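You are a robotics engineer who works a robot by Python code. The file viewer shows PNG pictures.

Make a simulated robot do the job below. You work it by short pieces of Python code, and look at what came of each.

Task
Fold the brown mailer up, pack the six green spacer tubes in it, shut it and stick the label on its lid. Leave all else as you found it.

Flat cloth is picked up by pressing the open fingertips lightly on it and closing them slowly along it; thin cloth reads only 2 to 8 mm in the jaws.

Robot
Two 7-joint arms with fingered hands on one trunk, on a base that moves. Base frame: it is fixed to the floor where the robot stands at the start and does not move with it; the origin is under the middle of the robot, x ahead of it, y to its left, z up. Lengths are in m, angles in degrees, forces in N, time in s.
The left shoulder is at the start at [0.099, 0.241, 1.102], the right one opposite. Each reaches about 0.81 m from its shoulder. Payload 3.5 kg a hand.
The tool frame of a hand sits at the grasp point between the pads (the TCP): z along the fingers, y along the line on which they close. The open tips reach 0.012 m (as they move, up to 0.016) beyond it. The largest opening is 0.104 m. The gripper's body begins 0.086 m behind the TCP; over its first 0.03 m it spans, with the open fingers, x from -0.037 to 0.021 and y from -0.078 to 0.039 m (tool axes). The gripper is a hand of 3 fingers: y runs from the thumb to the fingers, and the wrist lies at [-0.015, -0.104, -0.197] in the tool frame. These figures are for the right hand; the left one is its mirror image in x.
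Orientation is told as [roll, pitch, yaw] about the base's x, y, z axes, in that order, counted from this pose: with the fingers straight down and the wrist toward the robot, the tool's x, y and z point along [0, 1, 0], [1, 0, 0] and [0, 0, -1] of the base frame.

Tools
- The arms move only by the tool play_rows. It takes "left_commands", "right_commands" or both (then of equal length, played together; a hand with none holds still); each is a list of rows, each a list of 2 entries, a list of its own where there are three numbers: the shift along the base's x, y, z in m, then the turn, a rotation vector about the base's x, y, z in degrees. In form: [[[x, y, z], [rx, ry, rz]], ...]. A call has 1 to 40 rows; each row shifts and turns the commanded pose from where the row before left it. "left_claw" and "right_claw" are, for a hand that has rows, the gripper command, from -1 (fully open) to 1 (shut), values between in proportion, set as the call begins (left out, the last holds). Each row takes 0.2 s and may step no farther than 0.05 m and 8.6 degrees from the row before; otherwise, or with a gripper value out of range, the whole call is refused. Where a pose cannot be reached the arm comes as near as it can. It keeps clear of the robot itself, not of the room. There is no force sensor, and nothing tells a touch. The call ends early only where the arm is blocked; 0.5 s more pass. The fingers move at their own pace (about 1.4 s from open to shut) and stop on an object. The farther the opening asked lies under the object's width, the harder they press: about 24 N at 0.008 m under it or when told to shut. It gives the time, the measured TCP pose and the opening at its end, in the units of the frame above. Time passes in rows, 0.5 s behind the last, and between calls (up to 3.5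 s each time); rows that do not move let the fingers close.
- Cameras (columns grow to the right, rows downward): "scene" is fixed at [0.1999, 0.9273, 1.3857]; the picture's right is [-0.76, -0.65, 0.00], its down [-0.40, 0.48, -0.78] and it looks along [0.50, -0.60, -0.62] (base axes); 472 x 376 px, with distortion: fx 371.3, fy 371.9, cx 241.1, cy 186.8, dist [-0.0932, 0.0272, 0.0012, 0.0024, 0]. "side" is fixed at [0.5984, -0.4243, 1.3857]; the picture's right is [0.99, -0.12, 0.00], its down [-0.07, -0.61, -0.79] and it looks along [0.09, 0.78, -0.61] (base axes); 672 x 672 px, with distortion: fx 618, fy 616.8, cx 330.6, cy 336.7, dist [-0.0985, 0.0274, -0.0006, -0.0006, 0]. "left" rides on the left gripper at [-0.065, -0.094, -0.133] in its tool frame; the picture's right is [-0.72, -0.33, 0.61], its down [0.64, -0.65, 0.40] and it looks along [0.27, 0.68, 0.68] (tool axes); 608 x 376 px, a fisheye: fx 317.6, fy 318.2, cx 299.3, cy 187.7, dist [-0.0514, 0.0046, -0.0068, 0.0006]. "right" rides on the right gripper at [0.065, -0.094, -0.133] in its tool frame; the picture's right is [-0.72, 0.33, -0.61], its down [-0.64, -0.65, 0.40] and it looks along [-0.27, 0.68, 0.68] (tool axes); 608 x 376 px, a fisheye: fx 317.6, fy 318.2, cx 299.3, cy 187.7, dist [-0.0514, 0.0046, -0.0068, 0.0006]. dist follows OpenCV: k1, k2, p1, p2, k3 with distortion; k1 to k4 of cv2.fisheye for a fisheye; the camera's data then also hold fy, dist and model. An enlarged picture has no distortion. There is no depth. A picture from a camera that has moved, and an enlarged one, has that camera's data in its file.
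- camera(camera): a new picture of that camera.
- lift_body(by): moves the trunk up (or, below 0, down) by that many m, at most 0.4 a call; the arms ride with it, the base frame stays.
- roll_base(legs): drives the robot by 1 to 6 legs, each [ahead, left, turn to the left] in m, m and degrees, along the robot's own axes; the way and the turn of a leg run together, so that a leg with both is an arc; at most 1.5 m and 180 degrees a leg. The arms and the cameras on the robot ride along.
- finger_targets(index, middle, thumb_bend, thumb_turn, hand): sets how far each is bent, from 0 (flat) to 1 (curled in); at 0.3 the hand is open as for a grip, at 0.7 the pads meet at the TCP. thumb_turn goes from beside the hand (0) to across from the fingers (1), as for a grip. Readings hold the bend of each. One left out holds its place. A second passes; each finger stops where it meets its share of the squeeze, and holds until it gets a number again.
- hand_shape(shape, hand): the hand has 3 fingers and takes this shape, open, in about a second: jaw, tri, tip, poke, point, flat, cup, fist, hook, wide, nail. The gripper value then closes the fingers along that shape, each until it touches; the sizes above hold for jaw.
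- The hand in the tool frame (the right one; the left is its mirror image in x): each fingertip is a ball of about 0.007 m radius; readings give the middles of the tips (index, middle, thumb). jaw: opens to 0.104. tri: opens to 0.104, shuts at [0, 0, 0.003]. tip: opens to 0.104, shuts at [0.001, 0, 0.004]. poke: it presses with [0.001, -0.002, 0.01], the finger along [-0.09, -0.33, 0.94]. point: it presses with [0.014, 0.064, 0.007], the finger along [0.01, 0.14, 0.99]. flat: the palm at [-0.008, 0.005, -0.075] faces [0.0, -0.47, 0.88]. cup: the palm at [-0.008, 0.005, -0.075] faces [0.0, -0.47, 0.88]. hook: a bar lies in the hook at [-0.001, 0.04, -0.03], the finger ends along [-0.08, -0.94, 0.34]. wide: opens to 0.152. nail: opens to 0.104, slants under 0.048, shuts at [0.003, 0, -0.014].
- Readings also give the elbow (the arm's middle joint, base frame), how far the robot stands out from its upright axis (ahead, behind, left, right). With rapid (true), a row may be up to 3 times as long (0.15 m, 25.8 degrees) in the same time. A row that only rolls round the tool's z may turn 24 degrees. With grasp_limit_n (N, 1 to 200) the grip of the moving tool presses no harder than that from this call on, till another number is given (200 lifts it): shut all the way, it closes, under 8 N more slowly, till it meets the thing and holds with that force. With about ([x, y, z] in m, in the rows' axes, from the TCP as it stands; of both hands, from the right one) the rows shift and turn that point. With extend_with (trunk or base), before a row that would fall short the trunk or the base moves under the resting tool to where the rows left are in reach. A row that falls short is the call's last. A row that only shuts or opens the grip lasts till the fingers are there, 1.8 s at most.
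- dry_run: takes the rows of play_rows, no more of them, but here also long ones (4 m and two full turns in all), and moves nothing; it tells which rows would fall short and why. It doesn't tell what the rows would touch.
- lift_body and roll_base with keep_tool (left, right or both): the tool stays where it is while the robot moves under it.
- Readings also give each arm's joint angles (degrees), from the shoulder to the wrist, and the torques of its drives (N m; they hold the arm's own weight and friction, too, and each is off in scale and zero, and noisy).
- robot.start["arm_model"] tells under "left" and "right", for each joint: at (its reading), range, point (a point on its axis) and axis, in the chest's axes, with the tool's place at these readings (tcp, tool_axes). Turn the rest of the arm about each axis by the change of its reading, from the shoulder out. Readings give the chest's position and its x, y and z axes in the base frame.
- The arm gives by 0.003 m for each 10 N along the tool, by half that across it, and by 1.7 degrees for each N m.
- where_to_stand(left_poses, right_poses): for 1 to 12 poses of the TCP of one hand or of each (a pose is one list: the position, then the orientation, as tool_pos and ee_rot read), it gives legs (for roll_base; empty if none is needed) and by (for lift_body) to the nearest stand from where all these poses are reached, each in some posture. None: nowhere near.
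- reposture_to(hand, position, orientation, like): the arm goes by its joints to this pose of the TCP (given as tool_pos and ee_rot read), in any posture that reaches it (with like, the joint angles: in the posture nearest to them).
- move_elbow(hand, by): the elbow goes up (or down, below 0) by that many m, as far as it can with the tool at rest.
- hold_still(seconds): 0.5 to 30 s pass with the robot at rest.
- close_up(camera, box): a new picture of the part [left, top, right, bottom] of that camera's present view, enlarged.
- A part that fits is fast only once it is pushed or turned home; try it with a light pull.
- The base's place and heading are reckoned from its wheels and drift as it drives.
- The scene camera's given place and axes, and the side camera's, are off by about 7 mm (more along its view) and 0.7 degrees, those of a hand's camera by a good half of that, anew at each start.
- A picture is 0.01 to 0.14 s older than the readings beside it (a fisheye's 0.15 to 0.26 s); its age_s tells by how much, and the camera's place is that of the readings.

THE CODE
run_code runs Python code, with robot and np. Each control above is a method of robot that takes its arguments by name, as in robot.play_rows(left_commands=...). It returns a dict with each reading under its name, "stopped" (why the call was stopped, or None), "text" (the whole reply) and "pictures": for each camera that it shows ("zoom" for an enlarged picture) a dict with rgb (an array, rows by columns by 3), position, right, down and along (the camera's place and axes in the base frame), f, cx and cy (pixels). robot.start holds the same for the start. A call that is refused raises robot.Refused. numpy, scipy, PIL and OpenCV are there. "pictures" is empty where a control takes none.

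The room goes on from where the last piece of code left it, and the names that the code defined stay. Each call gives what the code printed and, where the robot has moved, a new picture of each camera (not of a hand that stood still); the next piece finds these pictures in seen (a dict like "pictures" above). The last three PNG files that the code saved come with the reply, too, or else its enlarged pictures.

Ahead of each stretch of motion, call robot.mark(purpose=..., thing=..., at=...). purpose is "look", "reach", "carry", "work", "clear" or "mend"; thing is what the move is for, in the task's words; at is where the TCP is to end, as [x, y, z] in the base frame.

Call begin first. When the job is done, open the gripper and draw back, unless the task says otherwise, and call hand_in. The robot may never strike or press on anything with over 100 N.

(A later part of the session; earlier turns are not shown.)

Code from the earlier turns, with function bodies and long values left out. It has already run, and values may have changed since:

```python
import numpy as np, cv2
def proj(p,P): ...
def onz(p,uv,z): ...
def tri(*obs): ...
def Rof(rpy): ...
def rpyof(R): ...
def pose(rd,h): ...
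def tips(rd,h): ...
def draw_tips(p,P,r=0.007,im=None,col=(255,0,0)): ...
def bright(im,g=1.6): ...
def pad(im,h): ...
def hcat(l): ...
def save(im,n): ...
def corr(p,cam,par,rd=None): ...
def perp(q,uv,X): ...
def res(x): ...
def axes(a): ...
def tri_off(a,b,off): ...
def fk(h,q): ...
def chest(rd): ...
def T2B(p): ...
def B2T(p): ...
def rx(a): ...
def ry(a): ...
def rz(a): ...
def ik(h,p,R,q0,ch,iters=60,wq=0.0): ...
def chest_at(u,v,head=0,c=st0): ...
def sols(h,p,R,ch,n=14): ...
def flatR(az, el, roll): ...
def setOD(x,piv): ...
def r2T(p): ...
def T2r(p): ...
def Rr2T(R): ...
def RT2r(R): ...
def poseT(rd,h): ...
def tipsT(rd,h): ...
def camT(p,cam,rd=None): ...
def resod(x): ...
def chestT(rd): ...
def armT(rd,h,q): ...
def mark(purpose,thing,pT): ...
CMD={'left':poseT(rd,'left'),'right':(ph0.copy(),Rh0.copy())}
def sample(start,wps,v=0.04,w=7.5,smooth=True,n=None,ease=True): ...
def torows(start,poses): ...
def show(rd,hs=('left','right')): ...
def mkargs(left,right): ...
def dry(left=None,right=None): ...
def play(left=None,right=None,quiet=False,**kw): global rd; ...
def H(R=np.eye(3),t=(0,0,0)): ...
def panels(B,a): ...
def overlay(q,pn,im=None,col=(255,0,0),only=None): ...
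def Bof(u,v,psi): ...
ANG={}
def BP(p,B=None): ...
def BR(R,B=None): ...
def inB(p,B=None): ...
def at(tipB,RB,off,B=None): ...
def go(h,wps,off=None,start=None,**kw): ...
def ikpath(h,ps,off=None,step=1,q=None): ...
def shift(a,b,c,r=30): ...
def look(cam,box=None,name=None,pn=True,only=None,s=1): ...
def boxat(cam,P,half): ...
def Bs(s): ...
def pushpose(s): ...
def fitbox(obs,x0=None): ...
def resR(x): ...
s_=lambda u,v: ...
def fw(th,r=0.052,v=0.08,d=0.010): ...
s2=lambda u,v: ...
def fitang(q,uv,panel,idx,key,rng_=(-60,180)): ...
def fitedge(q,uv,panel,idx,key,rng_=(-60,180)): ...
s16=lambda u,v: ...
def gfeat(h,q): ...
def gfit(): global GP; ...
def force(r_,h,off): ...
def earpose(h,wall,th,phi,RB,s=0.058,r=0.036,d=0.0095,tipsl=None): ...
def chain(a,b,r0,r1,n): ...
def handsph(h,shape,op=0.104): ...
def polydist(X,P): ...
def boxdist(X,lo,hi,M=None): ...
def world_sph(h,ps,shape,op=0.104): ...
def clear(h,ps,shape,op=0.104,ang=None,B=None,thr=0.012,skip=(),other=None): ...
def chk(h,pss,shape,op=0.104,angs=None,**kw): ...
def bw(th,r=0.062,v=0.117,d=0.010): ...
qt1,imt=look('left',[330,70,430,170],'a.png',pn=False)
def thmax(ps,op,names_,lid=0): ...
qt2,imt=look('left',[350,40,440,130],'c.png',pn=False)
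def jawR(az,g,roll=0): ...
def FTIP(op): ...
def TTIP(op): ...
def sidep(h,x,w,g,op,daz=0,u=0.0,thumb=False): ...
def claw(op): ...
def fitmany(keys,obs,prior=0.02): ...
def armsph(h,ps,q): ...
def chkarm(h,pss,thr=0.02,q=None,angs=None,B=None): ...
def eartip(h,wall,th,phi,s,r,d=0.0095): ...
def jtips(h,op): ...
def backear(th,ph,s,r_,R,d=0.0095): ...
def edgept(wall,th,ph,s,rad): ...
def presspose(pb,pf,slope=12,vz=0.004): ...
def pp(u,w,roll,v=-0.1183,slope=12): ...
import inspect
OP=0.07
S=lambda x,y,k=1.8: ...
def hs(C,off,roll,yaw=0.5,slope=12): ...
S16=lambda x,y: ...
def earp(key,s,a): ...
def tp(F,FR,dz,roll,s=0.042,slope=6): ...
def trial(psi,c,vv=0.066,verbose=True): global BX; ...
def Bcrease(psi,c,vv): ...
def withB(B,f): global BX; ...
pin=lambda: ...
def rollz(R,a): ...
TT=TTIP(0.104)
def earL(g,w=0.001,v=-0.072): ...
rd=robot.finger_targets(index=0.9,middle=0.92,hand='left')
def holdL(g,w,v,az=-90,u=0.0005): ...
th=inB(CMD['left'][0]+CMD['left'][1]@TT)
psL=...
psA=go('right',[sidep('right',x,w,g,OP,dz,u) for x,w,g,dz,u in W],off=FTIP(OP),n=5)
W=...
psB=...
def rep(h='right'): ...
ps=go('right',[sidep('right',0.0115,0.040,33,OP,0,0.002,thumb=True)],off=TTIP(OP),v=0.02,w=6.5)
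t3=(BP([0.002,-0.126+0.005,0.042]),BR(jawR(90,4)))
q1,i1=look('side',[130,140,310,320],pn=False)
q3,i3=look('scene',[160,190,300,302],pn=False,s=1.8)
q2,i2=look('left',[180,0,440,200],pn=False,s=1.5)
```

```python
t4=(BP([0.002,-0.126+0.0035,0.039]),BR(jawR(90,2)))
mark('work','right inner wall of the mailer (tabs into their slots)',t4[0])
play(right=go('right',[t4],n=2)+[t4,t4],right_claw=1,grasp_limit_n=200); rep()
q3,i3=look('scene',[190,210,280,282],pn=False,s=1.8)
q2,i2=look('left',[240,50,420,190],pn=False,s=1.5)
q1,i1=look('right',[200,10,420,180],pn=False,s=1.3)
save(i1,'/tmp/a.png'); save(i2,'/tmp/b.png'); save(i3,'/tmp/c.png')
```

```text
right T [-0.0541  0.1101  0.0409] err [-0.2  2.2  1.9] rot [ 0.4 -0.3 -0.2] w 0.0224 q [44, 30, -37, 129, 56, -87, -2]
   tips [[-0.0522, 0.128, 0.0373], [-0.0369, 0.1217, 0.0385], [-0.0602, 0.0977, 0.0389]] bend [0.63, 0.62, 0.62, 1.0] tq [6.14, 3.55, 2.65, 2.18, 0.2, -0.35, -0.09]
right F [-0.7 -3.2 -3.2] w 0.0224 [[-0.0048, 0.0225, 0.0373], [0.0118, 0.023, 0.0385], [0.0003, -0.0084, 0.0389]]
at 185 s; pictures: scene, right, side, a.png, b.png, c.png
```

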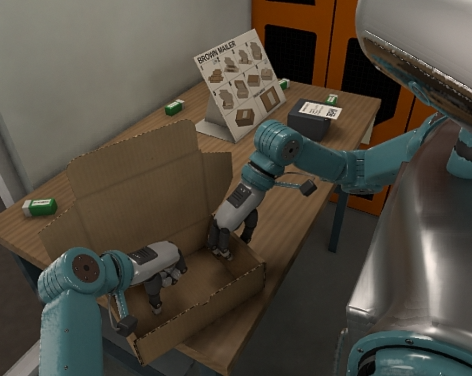

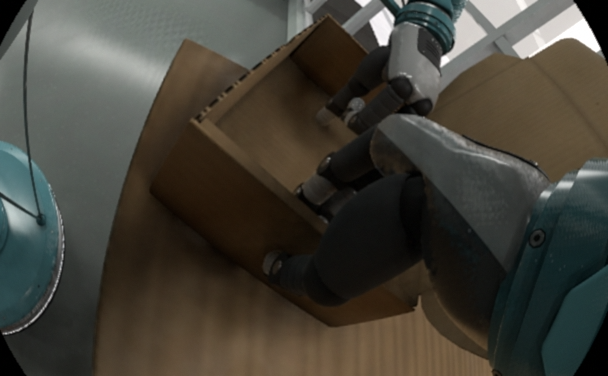

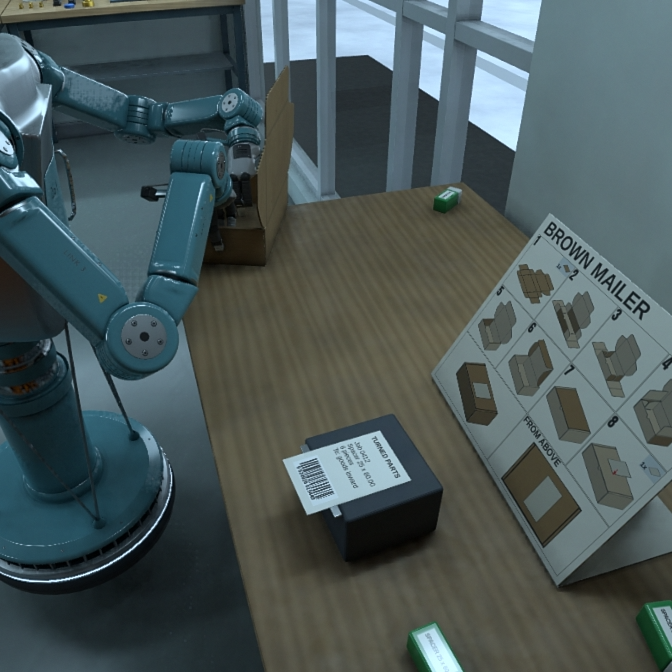

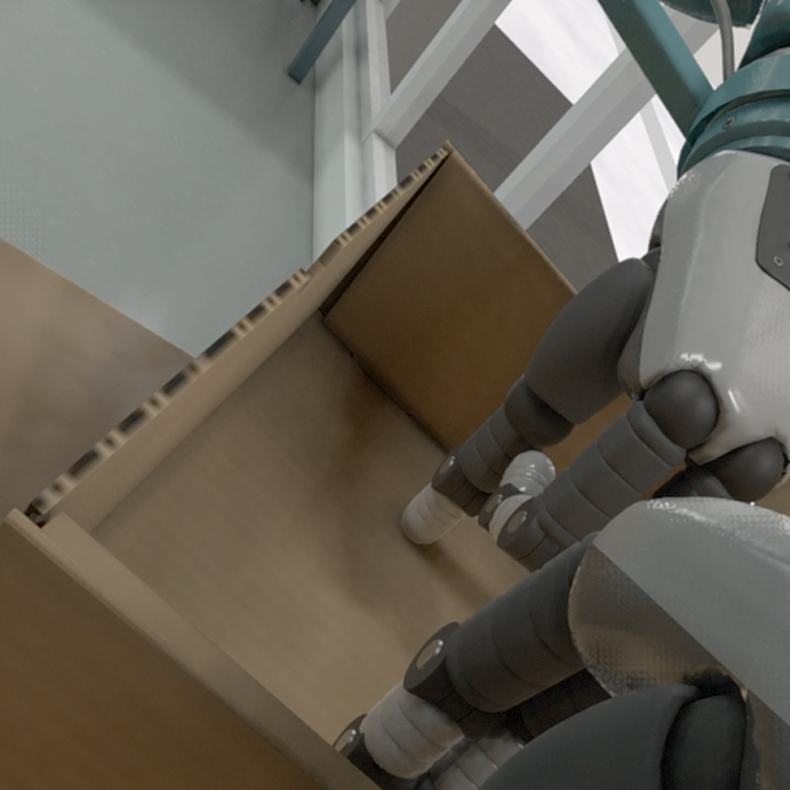

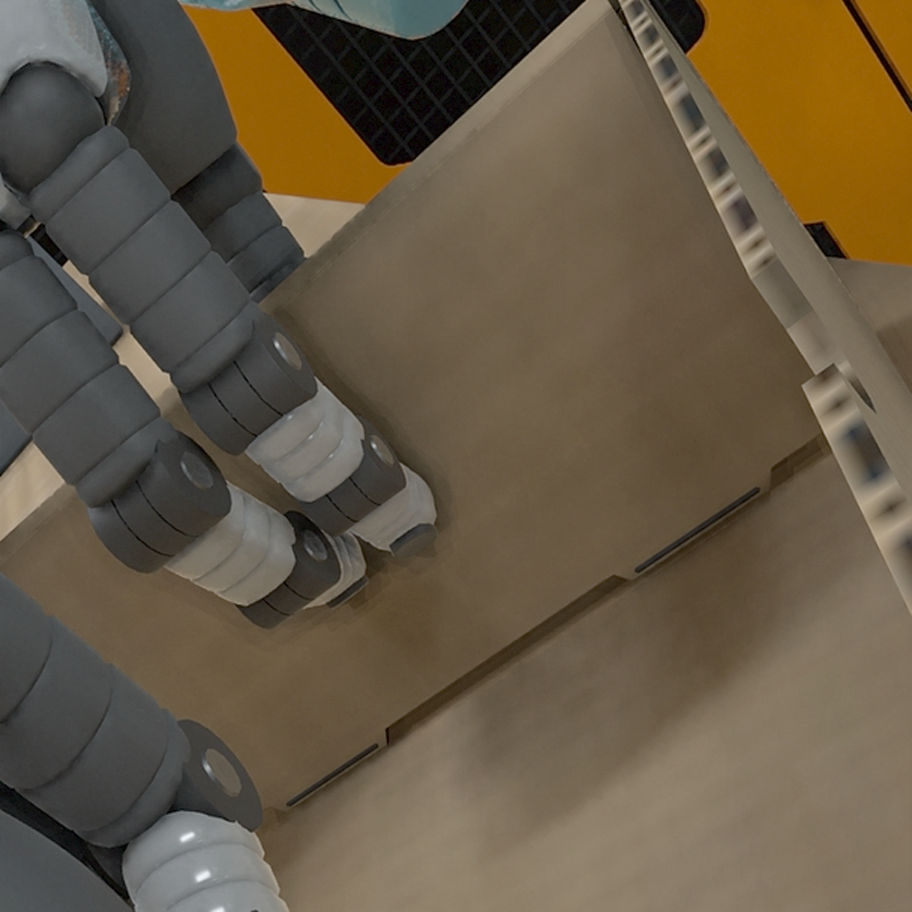

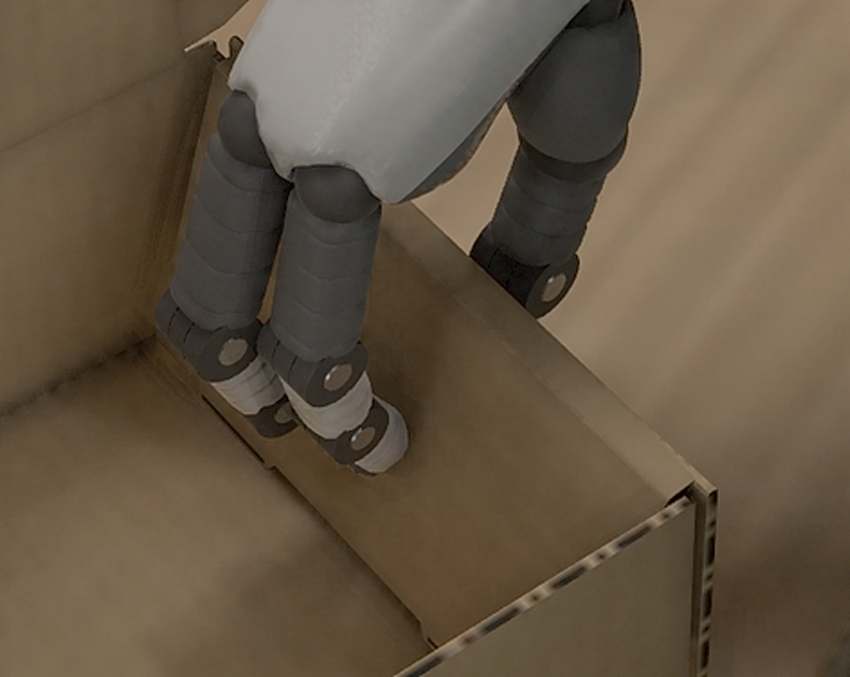

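```python
t5=(BP([0.002,-0.126+0.004,0.0425]),BR(jawR(90,2)))
play(right=[t5,t5,t5],right_claw=1); rep()
q3,i3=look('scene',[190,210,280,282],pn=False,s=1.8)
q2,i2=look('left',[240,50,420,190],pn=False,s=1.5)
save(i2,'/tmp/b.png'); save(i3,'/tmp/c.png')
```

```text
right T [-0.0533  0.1094  0.041 ] err [ 0.3  1.1 -1.5] rot [ 0.4 -0.2 -0.3] w 0.0201 q [45, 30, -37, 129, 57, -87, -2]
   tips [[-0.0514, 0.1273, 0.0374], [-0.0363, 0.1207, 0.039], [-0.0592, 0.0985, 0.0396]] bend [0.63, 0.63, 0.63, 1.0] tq [7.25, 2.37, 3.43, 3.46, 0.55, -0.15, -0.02]
right F [-2.1 -4.7  1.6] w 0.0201 [[-0.0038, 0.0222, 0.0374], [0.0127, 0.0224, 0.039], [0.001, -0.0072, 0.0396]]
at 186 s; pictures: scene, side, b.png, c.png
```

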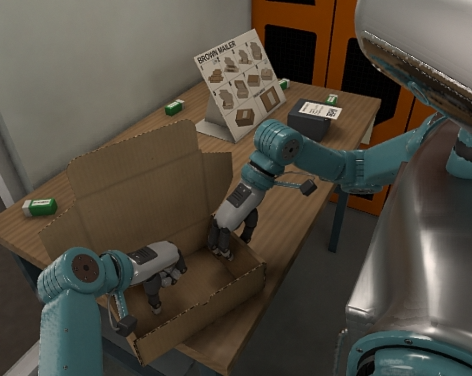

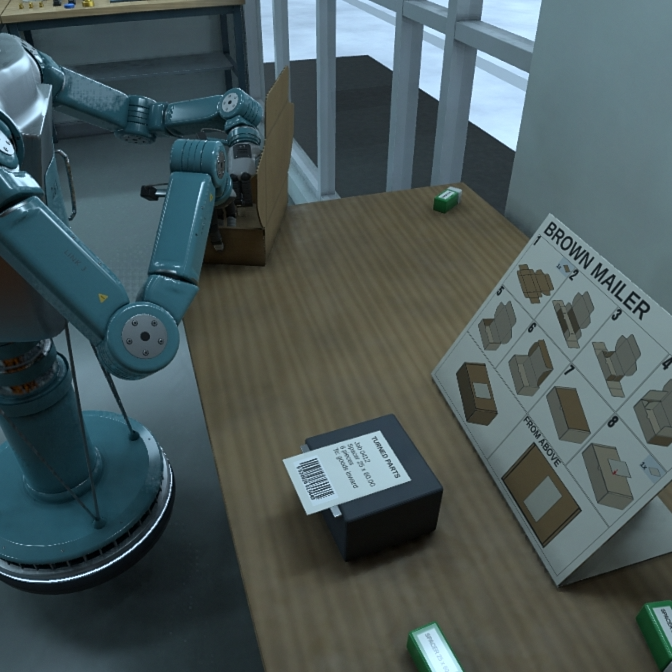

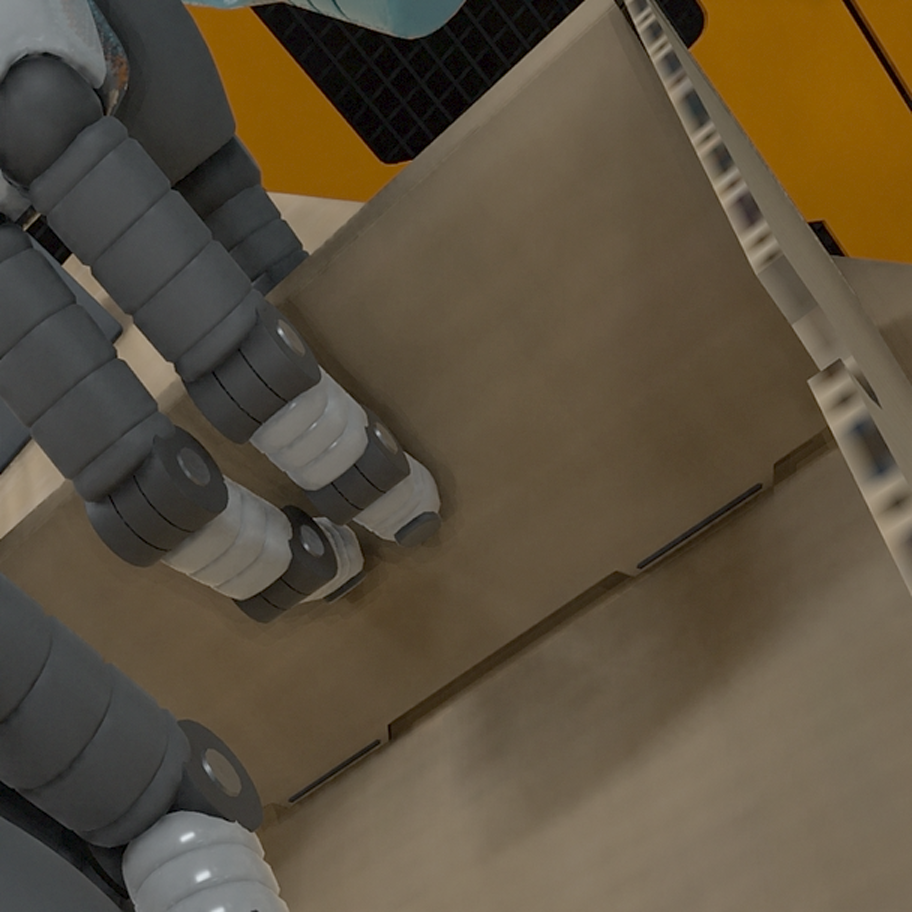

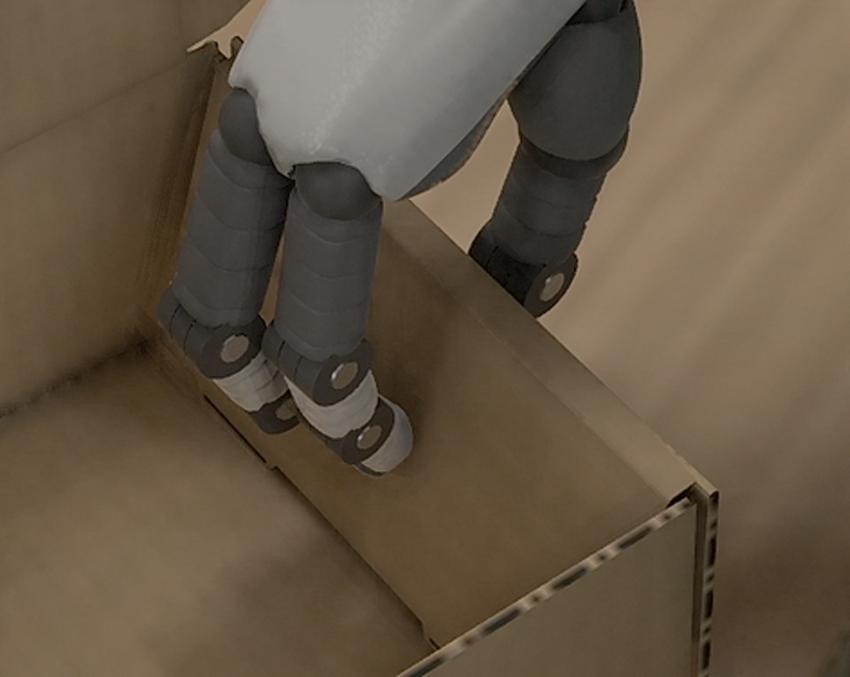

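```python
for uv in ([636,577],[769,488],[290,810],[388,742]): print('L',inB(onz(q2,S(*uv,1.5),0.0)[0]).round(4))
for uv in ([204,399],[266,467]): print('S',inB(onz(q3,S(*uv),0.0)[0]).round(4))
q1,i1=look('right',[130,80,290,240],pn=False,s=1.4)
q4,i4=look('scene',[245,245,275,295],pn=False,s=1.8)
save(i1,'/tmp/a.png'); save(i4,'/tmp/c.png')
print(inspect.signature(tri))
print(inB(tri((q2,S(388,742,1.5)),(q3,S(266,467)))[0]) if isinstance(tri((q2,S(388,742,1.5)),(q3,S(266,467))),tuple) else tri((q2,S(388,742,1.5)),(q3,S(266,467))))
```

```text
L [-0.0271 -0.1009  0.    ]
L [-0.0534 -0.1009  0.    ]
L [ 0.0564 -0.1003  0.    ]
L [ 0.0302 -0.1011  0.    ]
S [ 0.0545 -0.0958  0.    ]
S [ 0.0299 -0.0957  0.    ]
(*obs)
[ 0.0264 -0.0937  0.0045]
at 186 s; pictures: a.png, c.png
```

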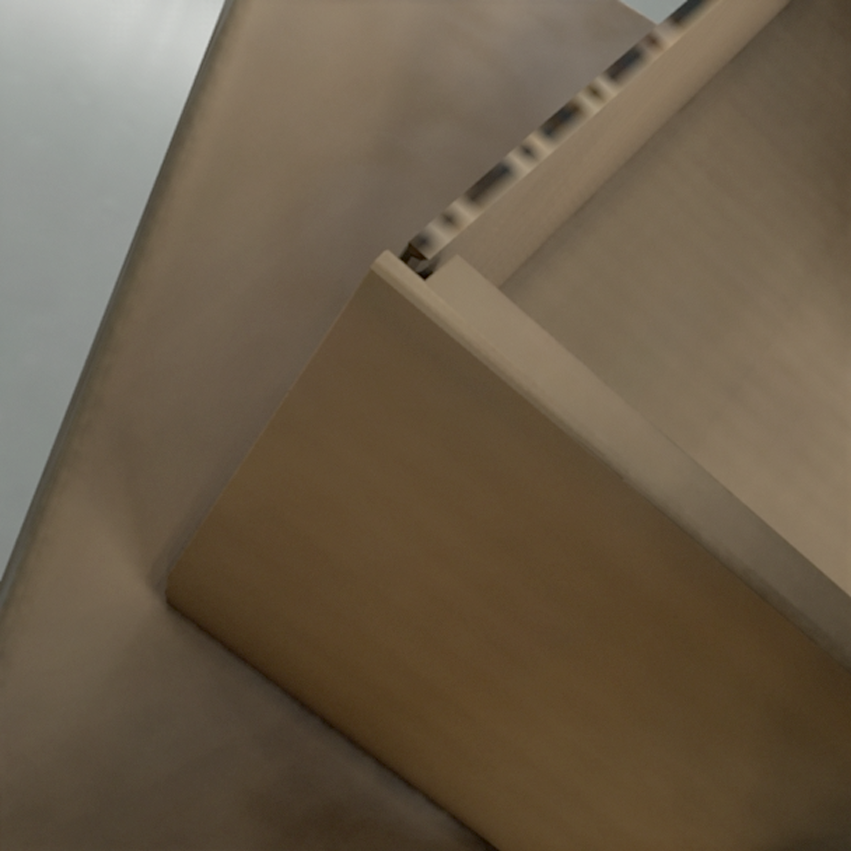

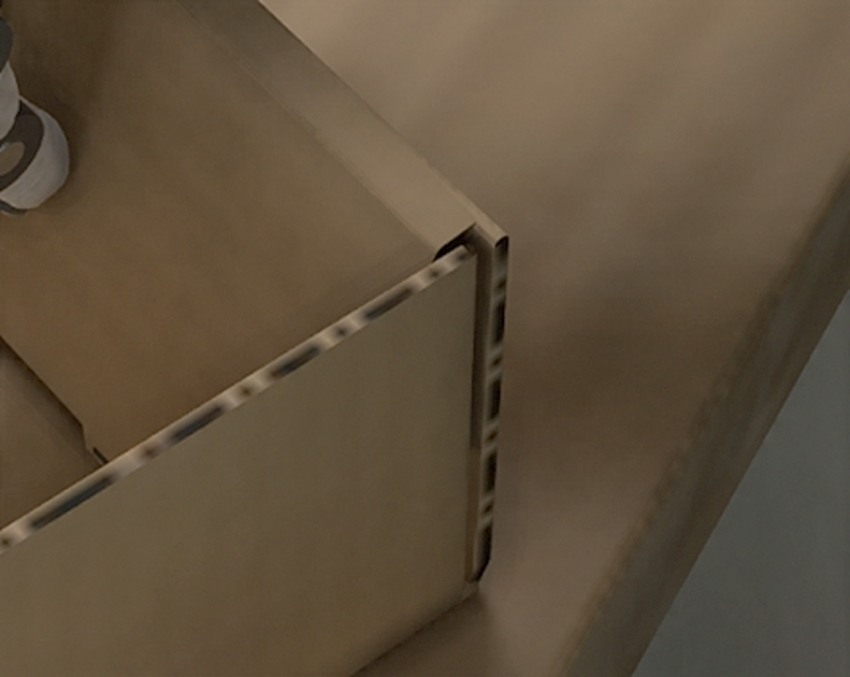

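```python
offTh=np.array([0,-0.0155,0.003]); p,R=CMD['right']; th=p+R@offTh
R6=BR(jawR(90,16)); t6=(th-R6@offTh+BR(np.eye(3))@[0,-0.001,0.0],R6)
mark('work','right inner wall of the mailer (tabs into their slots)',t6[0])
play(right=go('right',[t6],n=3)+[t6],right_claw=1); rep()
q3,i3=look('scene',[190,210,280,282],pn=False,s=1.8)
q2,i2=look('left',[240,50,420,190],pn=False,s=1.5)
save(i2,'/tmp/b.png'); save(i3,'/tmp/c.png')
```

```text
right T [-0.054   0.1084  0.0444] err [ 0.7  2.1 -1.7] rot [-0.4  0.2  0.1] w 0.0193 q [33, 36, -29, 132, 60, -71, -11]
   tips [[-0.0534, 0.1266, 0.0451], [-0.037, 0.1197, 0.0464], [-0.0605, 0.0999, 0.0402]] bend [0.63, 0.62, 0.63, 1.0] tq [6.42, 4.73, 4.14, 4.26, 0.65, 0.32, -0.03]
right F [-1.8 -6.9  4.5] w 0.0193 [[-0.0052, 0.0208, 0.0451], [0.0125, 0.0212, 0.0464], [-0.0007, -0.0065, 0.0402]]
at 187 s; pictures: scene, right, side, b.png, c.png
```

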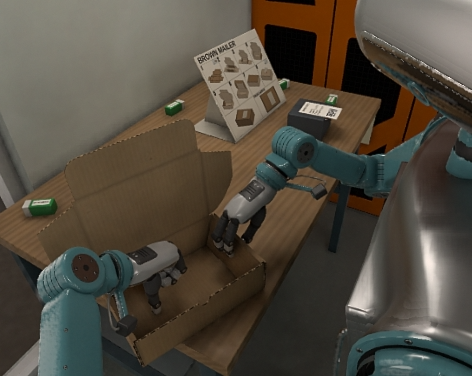

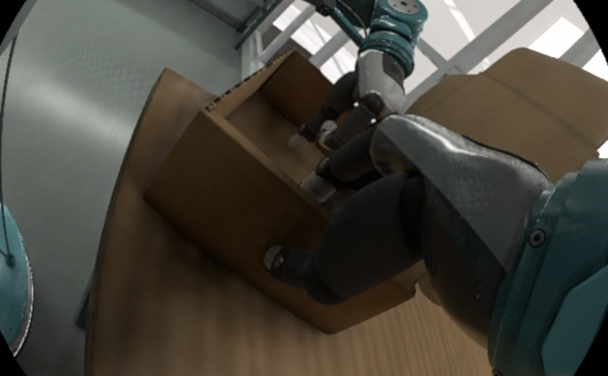

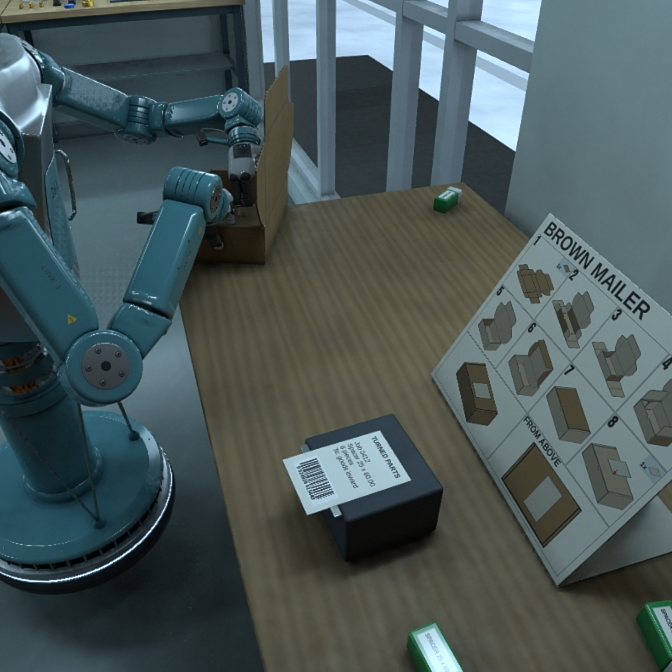

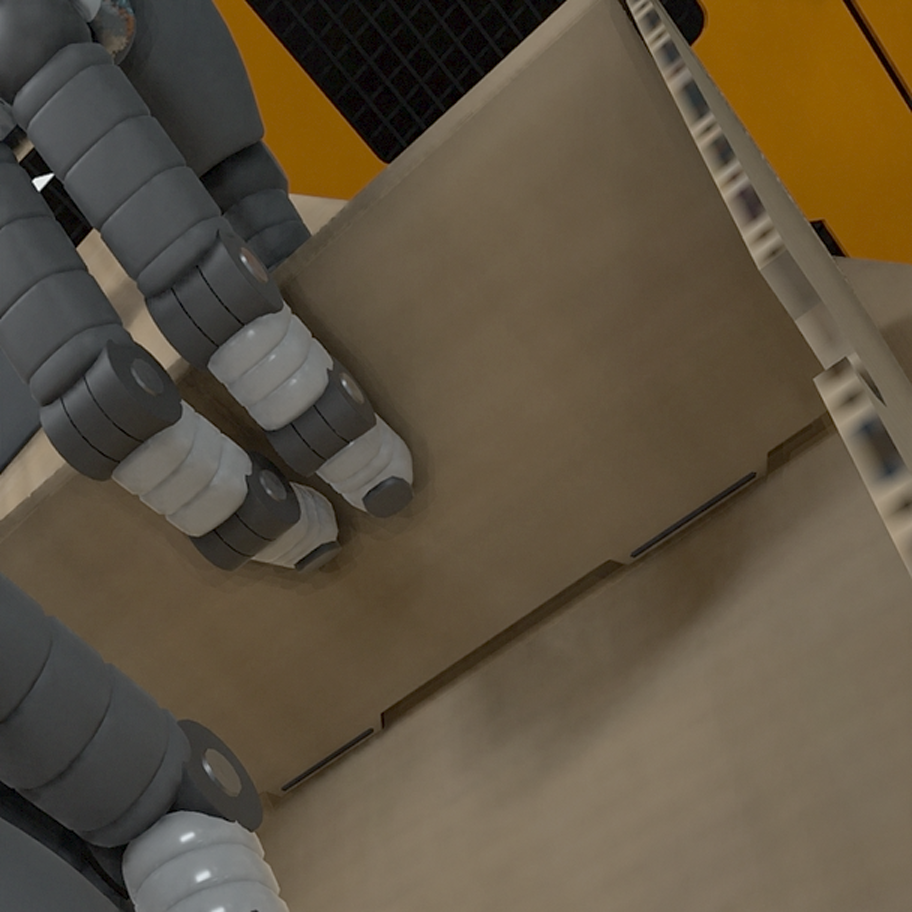

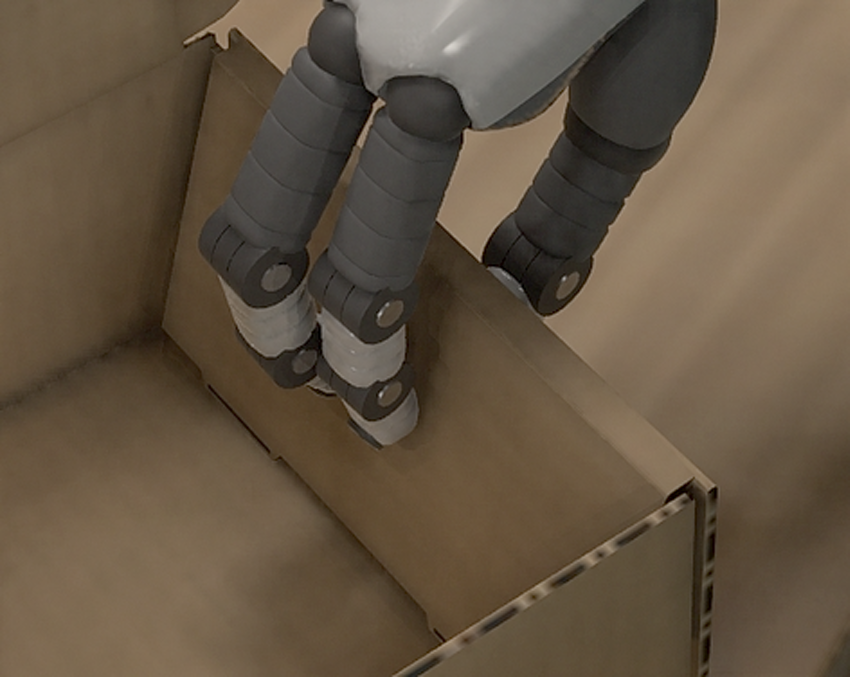

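```python
t7=(BP([0.002,-0.126+0.0105,0.016]),BR(jawR(90,2))); t8=(BP([0.002,-0.126+0.005,0.0165]),BR(jawR(90,3)))
print(clear('right',t7,'jaw',0.032,skip=('oR','iR','FR','BR'),other=world_sph('left',CMD['left'],'jaw',0.02),thr=0.01)); 
mark('work','right inner wall of the mailer (tabs into their slots)',t8[0])
p6=(t6[0]+BR(np.eye(3))@[0,0.003,-0.003],BR(jawR(90,11)))
play(right=[p6]+go('right',[t7],start=p6,n=3),right_claw=claw(0.034),quiet=True); rep()
play(right=[t7]+go('right',[t8],n=3)+[t8,t8],right_claw=1); rep()
q3,i3=look('scene',[190,210,280,282],pn=False,s=1.8)
q2,i2=look('left',[240,50,420,190],pn=False,s=1.5)
save(i2,'/tmp/b.png'); save(i3,'/tmp/c.png')
```

```text
[('base', 'middle', 4), ('base', 'index', 4), ('sR', 'thumb', 4), ('table', 'index', 7), ('base', 'thumb', 9)]
right F [ 0.2 -1.5 -1.3] w 0.0376 [[-0.0039, 0.0378, 0.0146], [0.0133, 0.0386, 0.0139], [0.0014, -0.0154, 0.0129]]
right T [-0.0544  0.107   0.0142] err [-1.2 -2.2 -2.3] rot [-0.1  0.  -0.2] w 0.015 q [40, 31, -37, 128, 54, -83, -6]
   tips [[-0.0553, 0.1211, 0.0122], [-0.0388, 0.114, 0.0125], [-0.0576, 0.1016, 0.0125]] bend [0.68, 0.67, 0.67, 1.0] tq [8.26, -0.8, 3.68, 4.25, 0.36, 1.32, 0.0]
right F [-0.9  3.   2.3] w 0.015 [[-0.0047, 0.015, 0.0122], [0.0133, 0.0153, 0.0125], [0.0011, -0.0037, 0.0125]]
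at 191 s; pictures: scene, right, side, b.png, c.png
```

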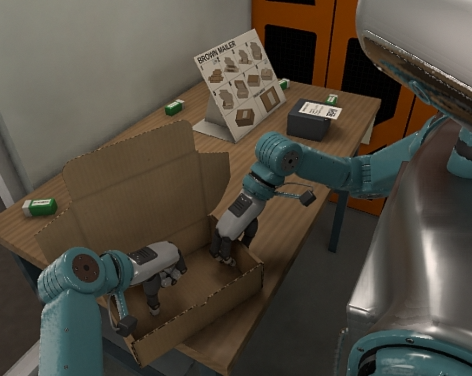

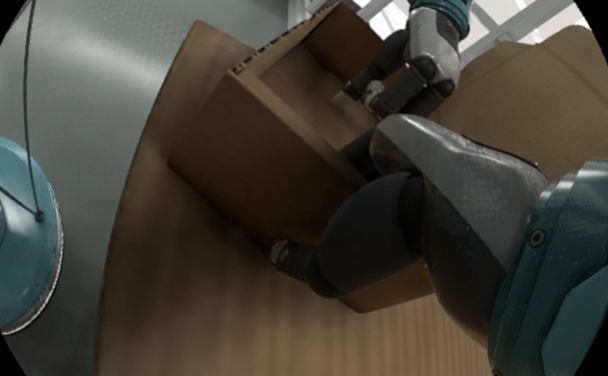

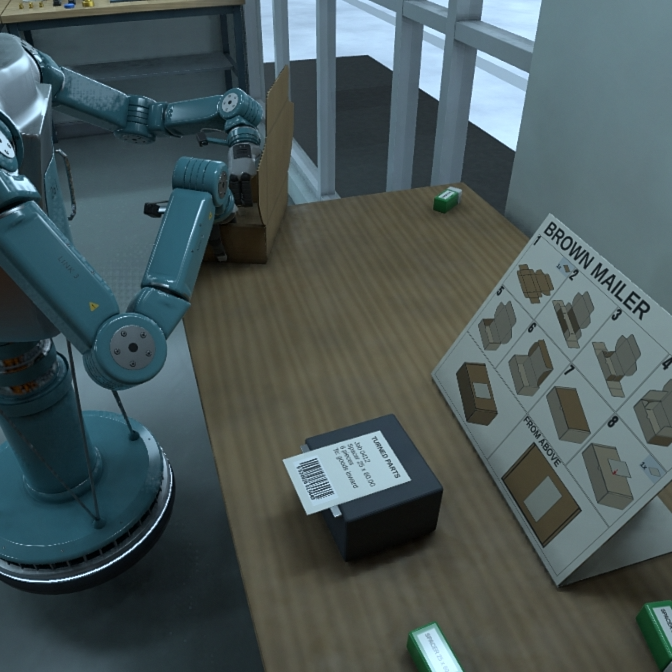

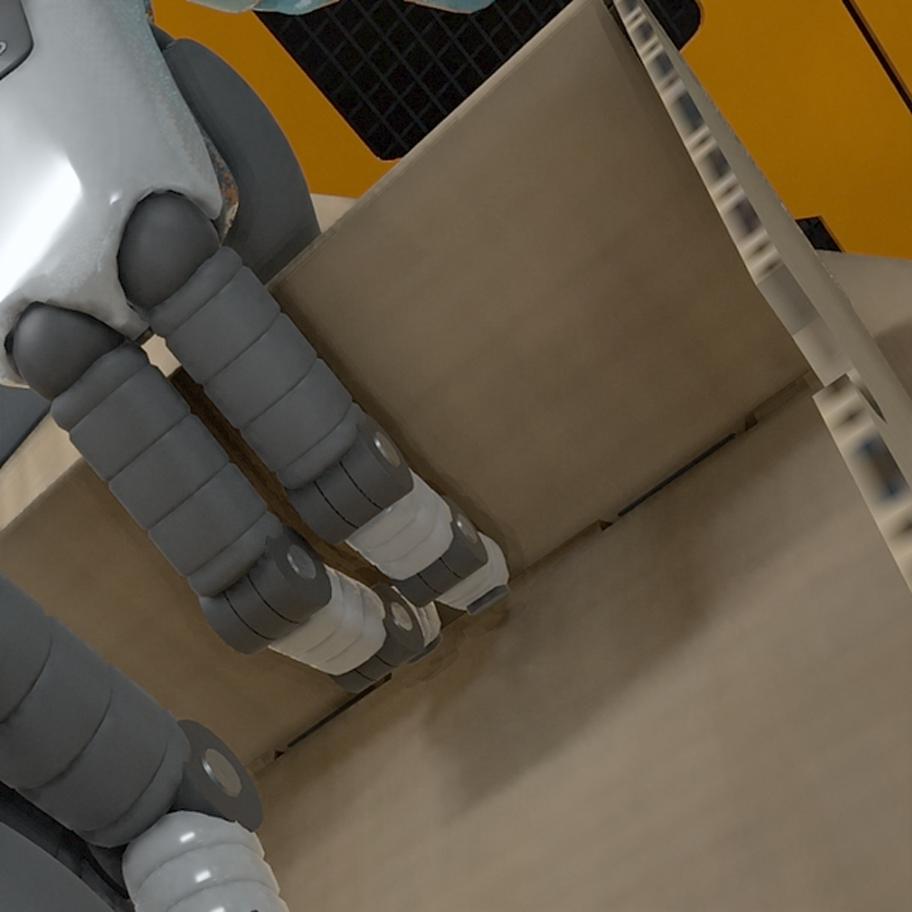

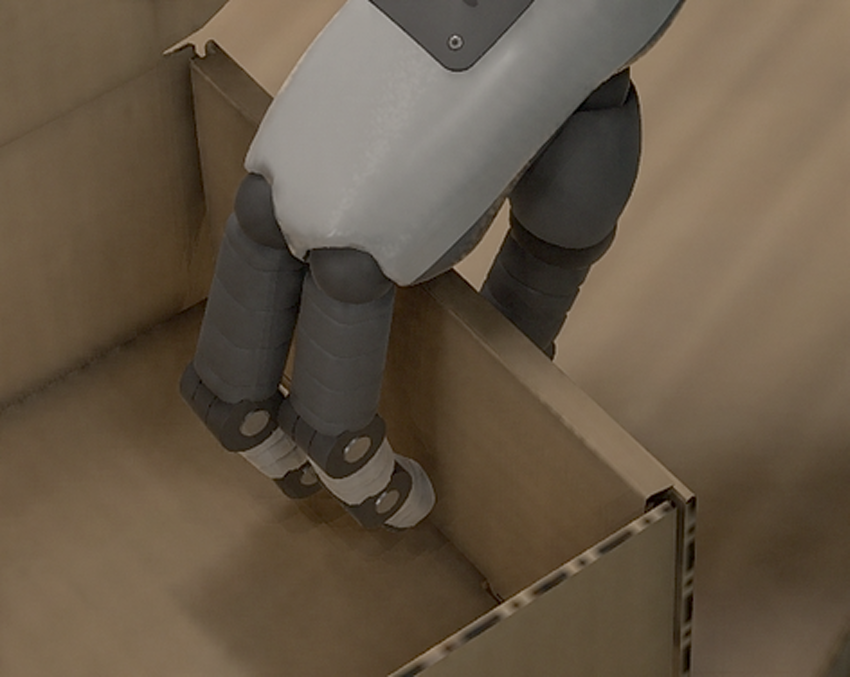

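```python
qs,i1=look('scene',[150,10,390,200],pn=False,s=2)
qd,i2=look('side',[380,170,672,672],pn=False,s=1.4)
save(i1,'/tmp/a.png'); save(i2,'/tmp/b.png')
save(hcat([bright(qt1['rgb']),bright(qt2['rgb'])]) if True else None,'/tmp/c.png')
print(qt1['position'],qt2['position'],qs['position'],qd['position'])
```

```text
[0.1692 0.5542 0.0383] [0.1804 0.4957 0.1172] [-0.3076  0.5327  0.5853] [-0.1701 -0.8684  0.5806]
at 191 s; pictures: a.png, b.png, c.png
```

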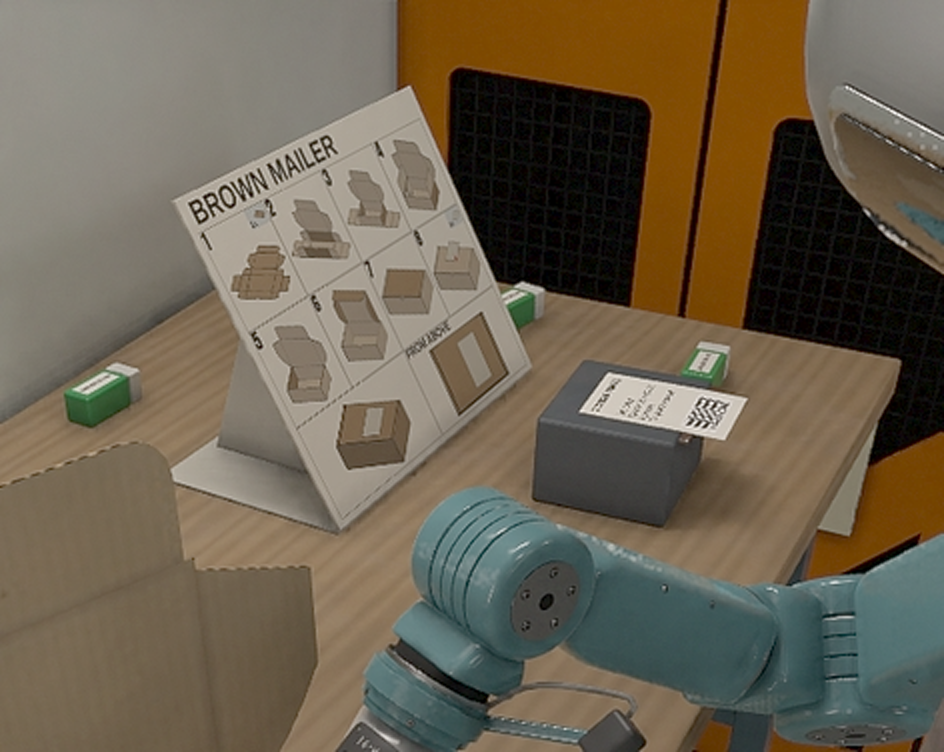

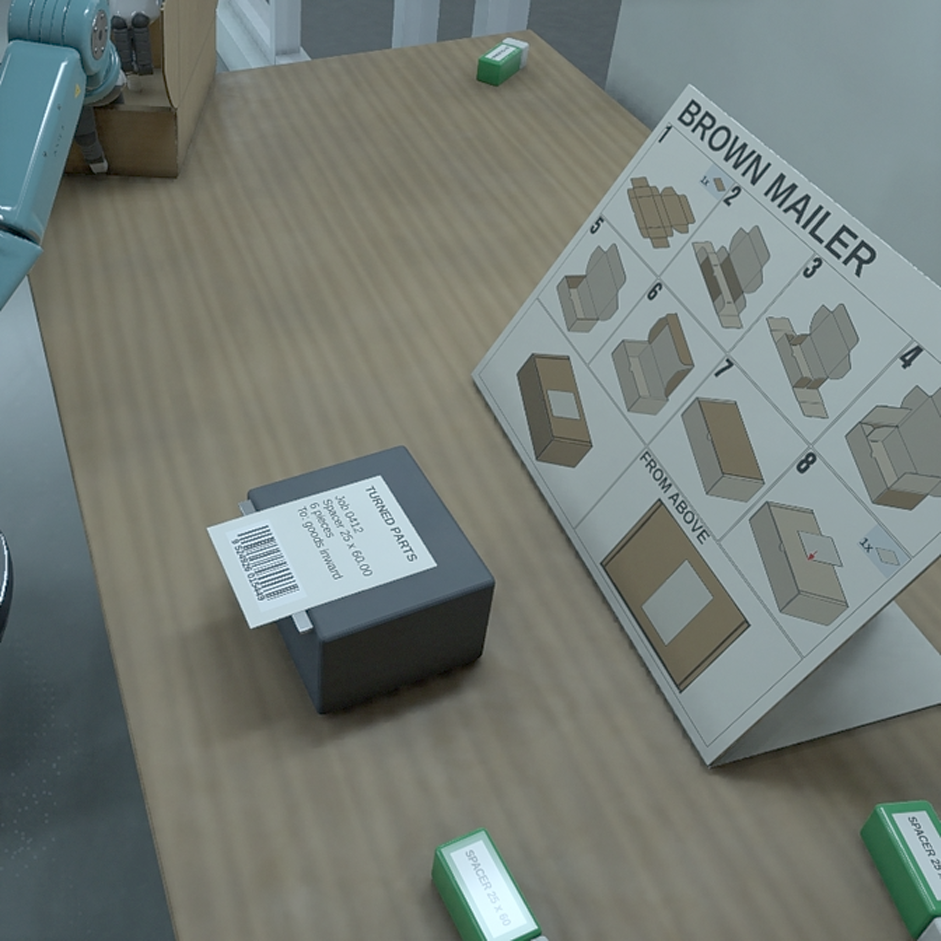

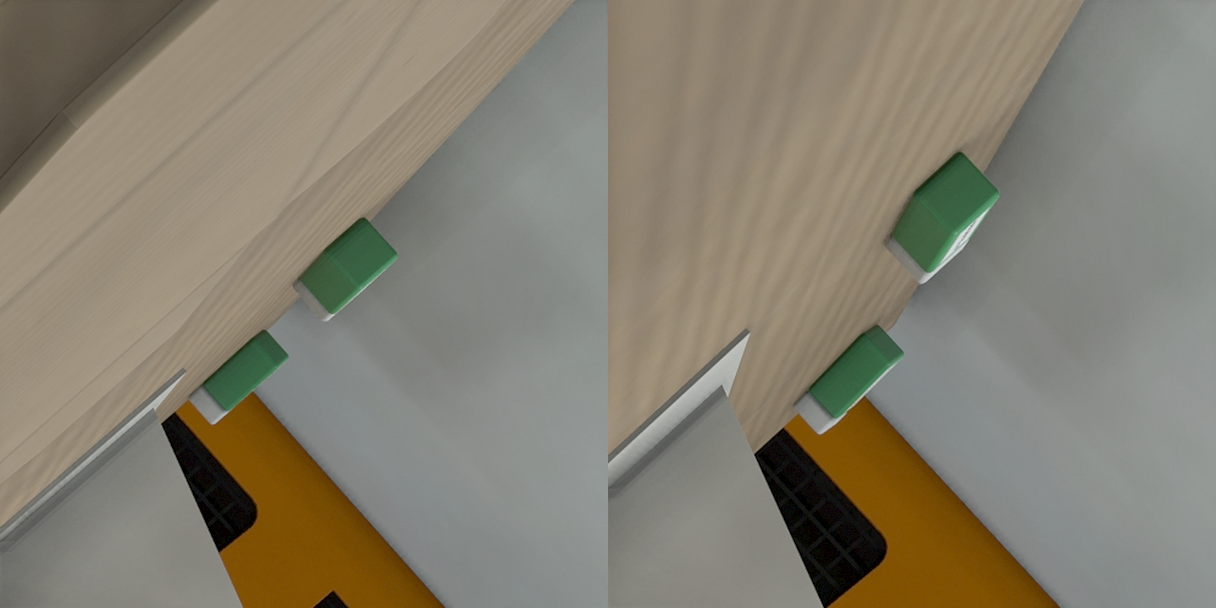

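```python
Z=-0.002
def T3d(*o): 
    r=tri(*o); return r[0].round(4), np.round(r[1],4) if np.ndim(r[1]) else round(float(r[1]),4)
A=lambda x,y:[x/2,y/2]; D=lambda x,y:[x/1.4,y/1.4]
print('card BL',T3d((qs,A(342,530)),(qd,D(472,376))),'BR',T3d((qs,A(532,369)),(qd,D(710,767))),'TL',T3d((qs,A(172,201)),(qd,D(690,84))))
print('foot back-left',onz(qs,A(168,470),Z),'foot back-right?',onz(qd,D(940,700),Z),onz(qd,D(895,602),Z))
print('label',[T3d((qs,A(*a)),(qd,D(*b))) for a,b in (((579,412),(381,475)),((607,373),(436,566)),((747,397),(249,628)),((725,439),(207,527)))])
print('printer',[T3d((qs,A(*a)),(qd,D(*b))) for a,b in (((538,420),(401,447)),((584,362),(493,581)),((678,445),(249,495)))],onz(qd,D(320,713),Z),onz(qd,D(483,657),Z))
for q,pts in((qt2,[(962-608,152),(912-608,192),(886-608,243),(877-608,325),(795-608,405),(904-608,352),(998-608,193)]),(qt1,[(362,218),(293,285),(264,330),(189,398),(289,356),(397,254)])):
    print([onz(q,p,Z)[0].round(3).tolist() for p in pts[:5]]); 
print('T2',T3d((qt1,(362,218)),(qt2,(962-608,152))),'T5',T3d((qt1,(264,330)),(qt2,(877-608,325))),T3d((qt1,(189,398)),(qt2,(795-608,405))))
print('table corners',onz(qs,A(900,357),Z),onz(qd,D(532,32),Z),onz(qs,A(222,285),Z),onz(qs,A(545,291),Z))
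```

```text
card BL (array([ 0.1695, -0.291 ,  0.0023]), array([0.0005, 0.0005])) BR (array([ 0.1547, -0.6301, -0.0007]), array([0.0013, 0.0013])) TL (array([ 0.3059, -0.2952,  0.2372]), array([0.0004, 0.0004]))
foot back-left [[ 0.35   -0.3131 -0.002 ]] foot back-right? [[ 0.3118 -0.6351 -0.002 ]] [[ 0.3372 -0.5694 -0.002 ]]
label [(array([ 0.0329, -0.4294,  0.0728]), array([0.0006, 0.0006])), (array([ 0.0378, -0.505 ,  0.0722]), array([0.0003, 0.0003])), (array([-0.0769, -0.513 ,  0.0729]), array([0.0006, 0.0006])), (array([-0.0817, -0.4371,  0.0732]), array([0.0003, 0.0003]))]
printer [(array([ 0.0568, -0.4072,  0.0698]), array([0.0006, 0.0006])), (array([ 0.0652, -0.5229,  0.069 ]), array([0.0003, 0.0003])), (array([-0.0509, -0.418 ,  0.0702]), array([0.0013, 0.0013]))] [[-0.0407 -0.5301 -0.002 ]] [[ 0.0668 -0.525  -0.002 ]]
[[0.498, -0.406, -0.002], [0.463, -0.388, -0.002], [0.461, -0.467, -0.002], [0.513, -0.787, -0.002], [0.439, -0.815, -0.002]]
[[0.493, -0.397, -0.002], [0.46, -0.468, -0.002], [0.504, -0.762, -0.002], [0.436, -0.81, -0.002], [1.302, -3.879, -0.002]]
T2 (array([ 0.4976, -0.4072, -0.0023]), array([0.0012, 0.0012])) T5 (array([ 0.5144, -0.7979, -0.003 ]), array([0.0009, 0.0009])) (array([ 0.4383, -0.8169, -0.0022]), array([0.0013, 0.0013]))
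table corners [[-0.1465 -0.8135 -0.002 ]] [[ 0.531   0.2921 -0.002 ]] [[ 0.5287 -0.6707 -0.002 ]] [[ 0.216  -0.8096 -0.002 ]]
at 191 s; pictures: none, as the robot has not moved
```

```python
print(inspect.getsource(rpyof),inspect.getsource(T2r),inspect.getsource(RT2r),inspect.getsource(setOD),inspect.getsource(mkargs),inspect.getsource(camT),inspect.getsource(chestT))
print('T2 scene',[onz(qs,A(*p),Z)[0].round(3) for p in ((66,419),(90,428),(141,398))])
def wpose(p,R): return [float(x) for x in T2r(p)]+[float(x) for x in rpyof(RT2r(R))]
for n,h,p,R in(('T1','left',[0.44,0.19,0.015],jawR(0,25)),('T2','left',[0.475,-0.43,0.015],jawR(-35,25)),('T2r','right',[0.475,-0.43,0.015],jawR(-35,25)),('T5','right',[0.475,-0.77,0.015],jawR(0,25)),('T5b','right',[0.475,-0.77,0.015],jawR(90,0,0))):
    r=robot.where_to_stand(**{h+'_poses':[wpose(np.array(p),R)]}); print(n,r['text'][:400])
```

```text
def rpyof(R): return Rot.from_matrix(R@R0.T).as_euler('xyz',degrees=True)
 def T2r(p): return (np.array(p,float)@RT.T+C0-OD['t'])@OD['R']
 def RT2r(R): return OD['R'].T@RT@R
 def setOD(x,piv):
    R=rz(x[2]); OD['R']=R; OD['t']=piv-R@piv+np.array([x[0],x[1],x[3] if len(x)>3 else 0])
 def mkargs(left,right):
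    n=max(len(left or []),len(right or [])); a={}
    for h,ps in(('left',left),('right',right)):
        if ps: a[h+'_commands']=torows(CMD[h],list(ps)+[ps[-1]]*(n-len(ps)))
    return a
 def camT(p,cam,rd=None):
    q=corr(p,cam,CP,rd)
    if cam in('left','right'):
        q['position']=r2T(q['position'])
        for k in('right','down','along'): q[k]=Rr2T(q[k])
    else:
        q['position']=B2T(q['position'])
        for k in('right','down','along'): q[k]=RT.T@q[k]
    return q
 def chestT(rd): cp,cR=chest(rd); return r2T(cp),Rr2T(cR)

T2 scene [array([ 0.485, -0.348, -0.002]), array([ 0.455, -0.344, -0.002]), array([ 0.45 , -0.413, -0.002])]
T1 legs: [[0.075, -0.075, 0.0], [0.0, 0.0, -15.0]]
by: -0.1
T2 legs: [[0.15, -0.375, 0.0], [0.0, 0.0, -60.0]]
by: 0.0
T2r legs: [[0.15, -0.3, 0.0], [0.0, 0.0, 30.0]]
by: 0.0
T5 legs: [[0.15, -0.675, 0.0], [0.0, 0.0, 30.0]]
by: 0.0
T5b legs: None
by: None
at 191 s; pictures: scene, side
```

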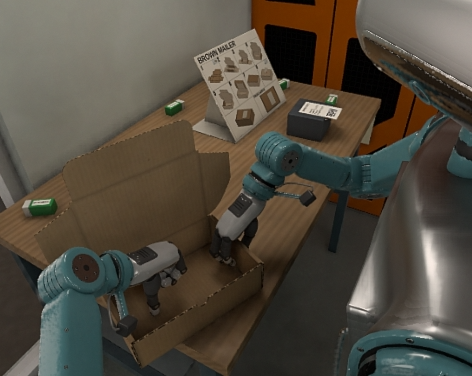

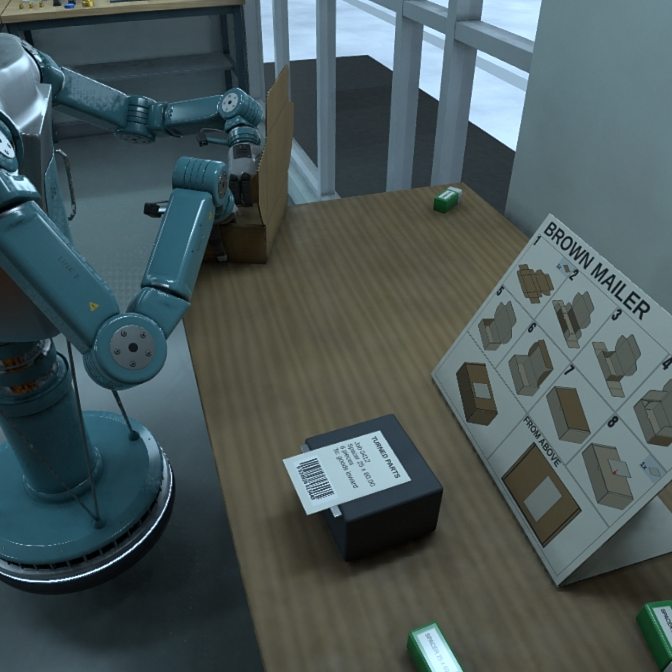

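```python
def prs(t,w,u=0.004): return BP([u,-0.126+0.0045,w]),BR(ry(-t)@jawR(90,1))
ps=go('right',[prs(20,0.014,0.002),prs(36,0.013,0.003),prs(43,0.009,0.005)],w=7.7); print(len(ps))
ikpath('right',ps); dry(right=ps)
chk('right',ps,'jaw',0.008,skip=('oR','iR','FR','BR','base','table'),other=world_sph('left',CMD['left'],'jaw',0.02),thr=0.012)
```

```text
7
0 [ 41.  31. -39. 130.  50. -83.  -6.] 0.0 tip [ 0.002 -0.121  0.016] wr [-0.098  0.005  0.209] el [-0.23 -0.2   0.07]
1 [ 40.  31. -43. 133.  41. -84.  -5.] 0.0 tip [ 0.002 -0.121  0.015] wr [-0.119  0.017  0.208] el [-0.23 -0.2   0.07]
2 [ 40.  31. -47. 136.  32. -85.  -5.] 0.0 tip [ 0.002 -0.121  0.014] wr [-0.14   0.029  0.204] el [-0.24 -0.2   0.07]
3 [ 39.  31. -51. 139.  23. -85.  -5.] 0.0 tip [ 0.002 -0.122  0.014] wr [-0.16   0.039  0.197] el [-0.24 -0.19  0.07]
4 [ 38.  31. -56. 141.  12. -85.  -6.] 0.0 tip [ 0.003 -0.122  0.013] wr [-0.18   0.047  0.187] el [-0.25 -0.19  0.06]
5 [ 37.  31. -61. 142.   1. -84.  -7.] 0.0 tip [ 0.004 -0.122  0.012] wr [-0.198  0.055  0.173] el [-0.25 -0.19  0.06]
6 [ 36.  31. -63. 141.  -5. -83.  -8.] 0.0 tip [ 0.005 -0.121  0.009] wr [-0.206  0.059  0.162] el [-0.26 -0.19  0.05]
DRY: every row is in reach
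right fingertips at the last pose, as now bent (base frame): [[0.52, 0.58, 0.805], [0.533, 0.578, 0.817], [0.52, 0.562, 0.81]]
  0 [('sR', 'thumb', 7), ('sR', 'index', 8), ('sR', 'palm', 9)]
  1 [('sR', 'thumb', 6), ('sR', 'palm', 7), ('sR', 'index', 9)]
  2 [('sR', 'palm', 4), ('sR', 'thumb', 6), ('sR', 'index', 10)]
  3 [('sR', 'palm', 0), ('sR', 'thumb', 6), ('sR', 'index', 9)]
  4 [('sR', 'palm', -6), ('sR', 'thumb', 7), ('sR', 'index', 10)]
  5 [('sR', 'palm', -15), ('F', 'palm', 1), ('sR', 'thumb', 10), ('F', 'index', 11)]
  6 [('sR', 'palm', -18), ('F', 'palm', -5), ('F', 'index', 8), ('sR', 'thumb', 11)]
at 191 s; pictures: scene, side
```

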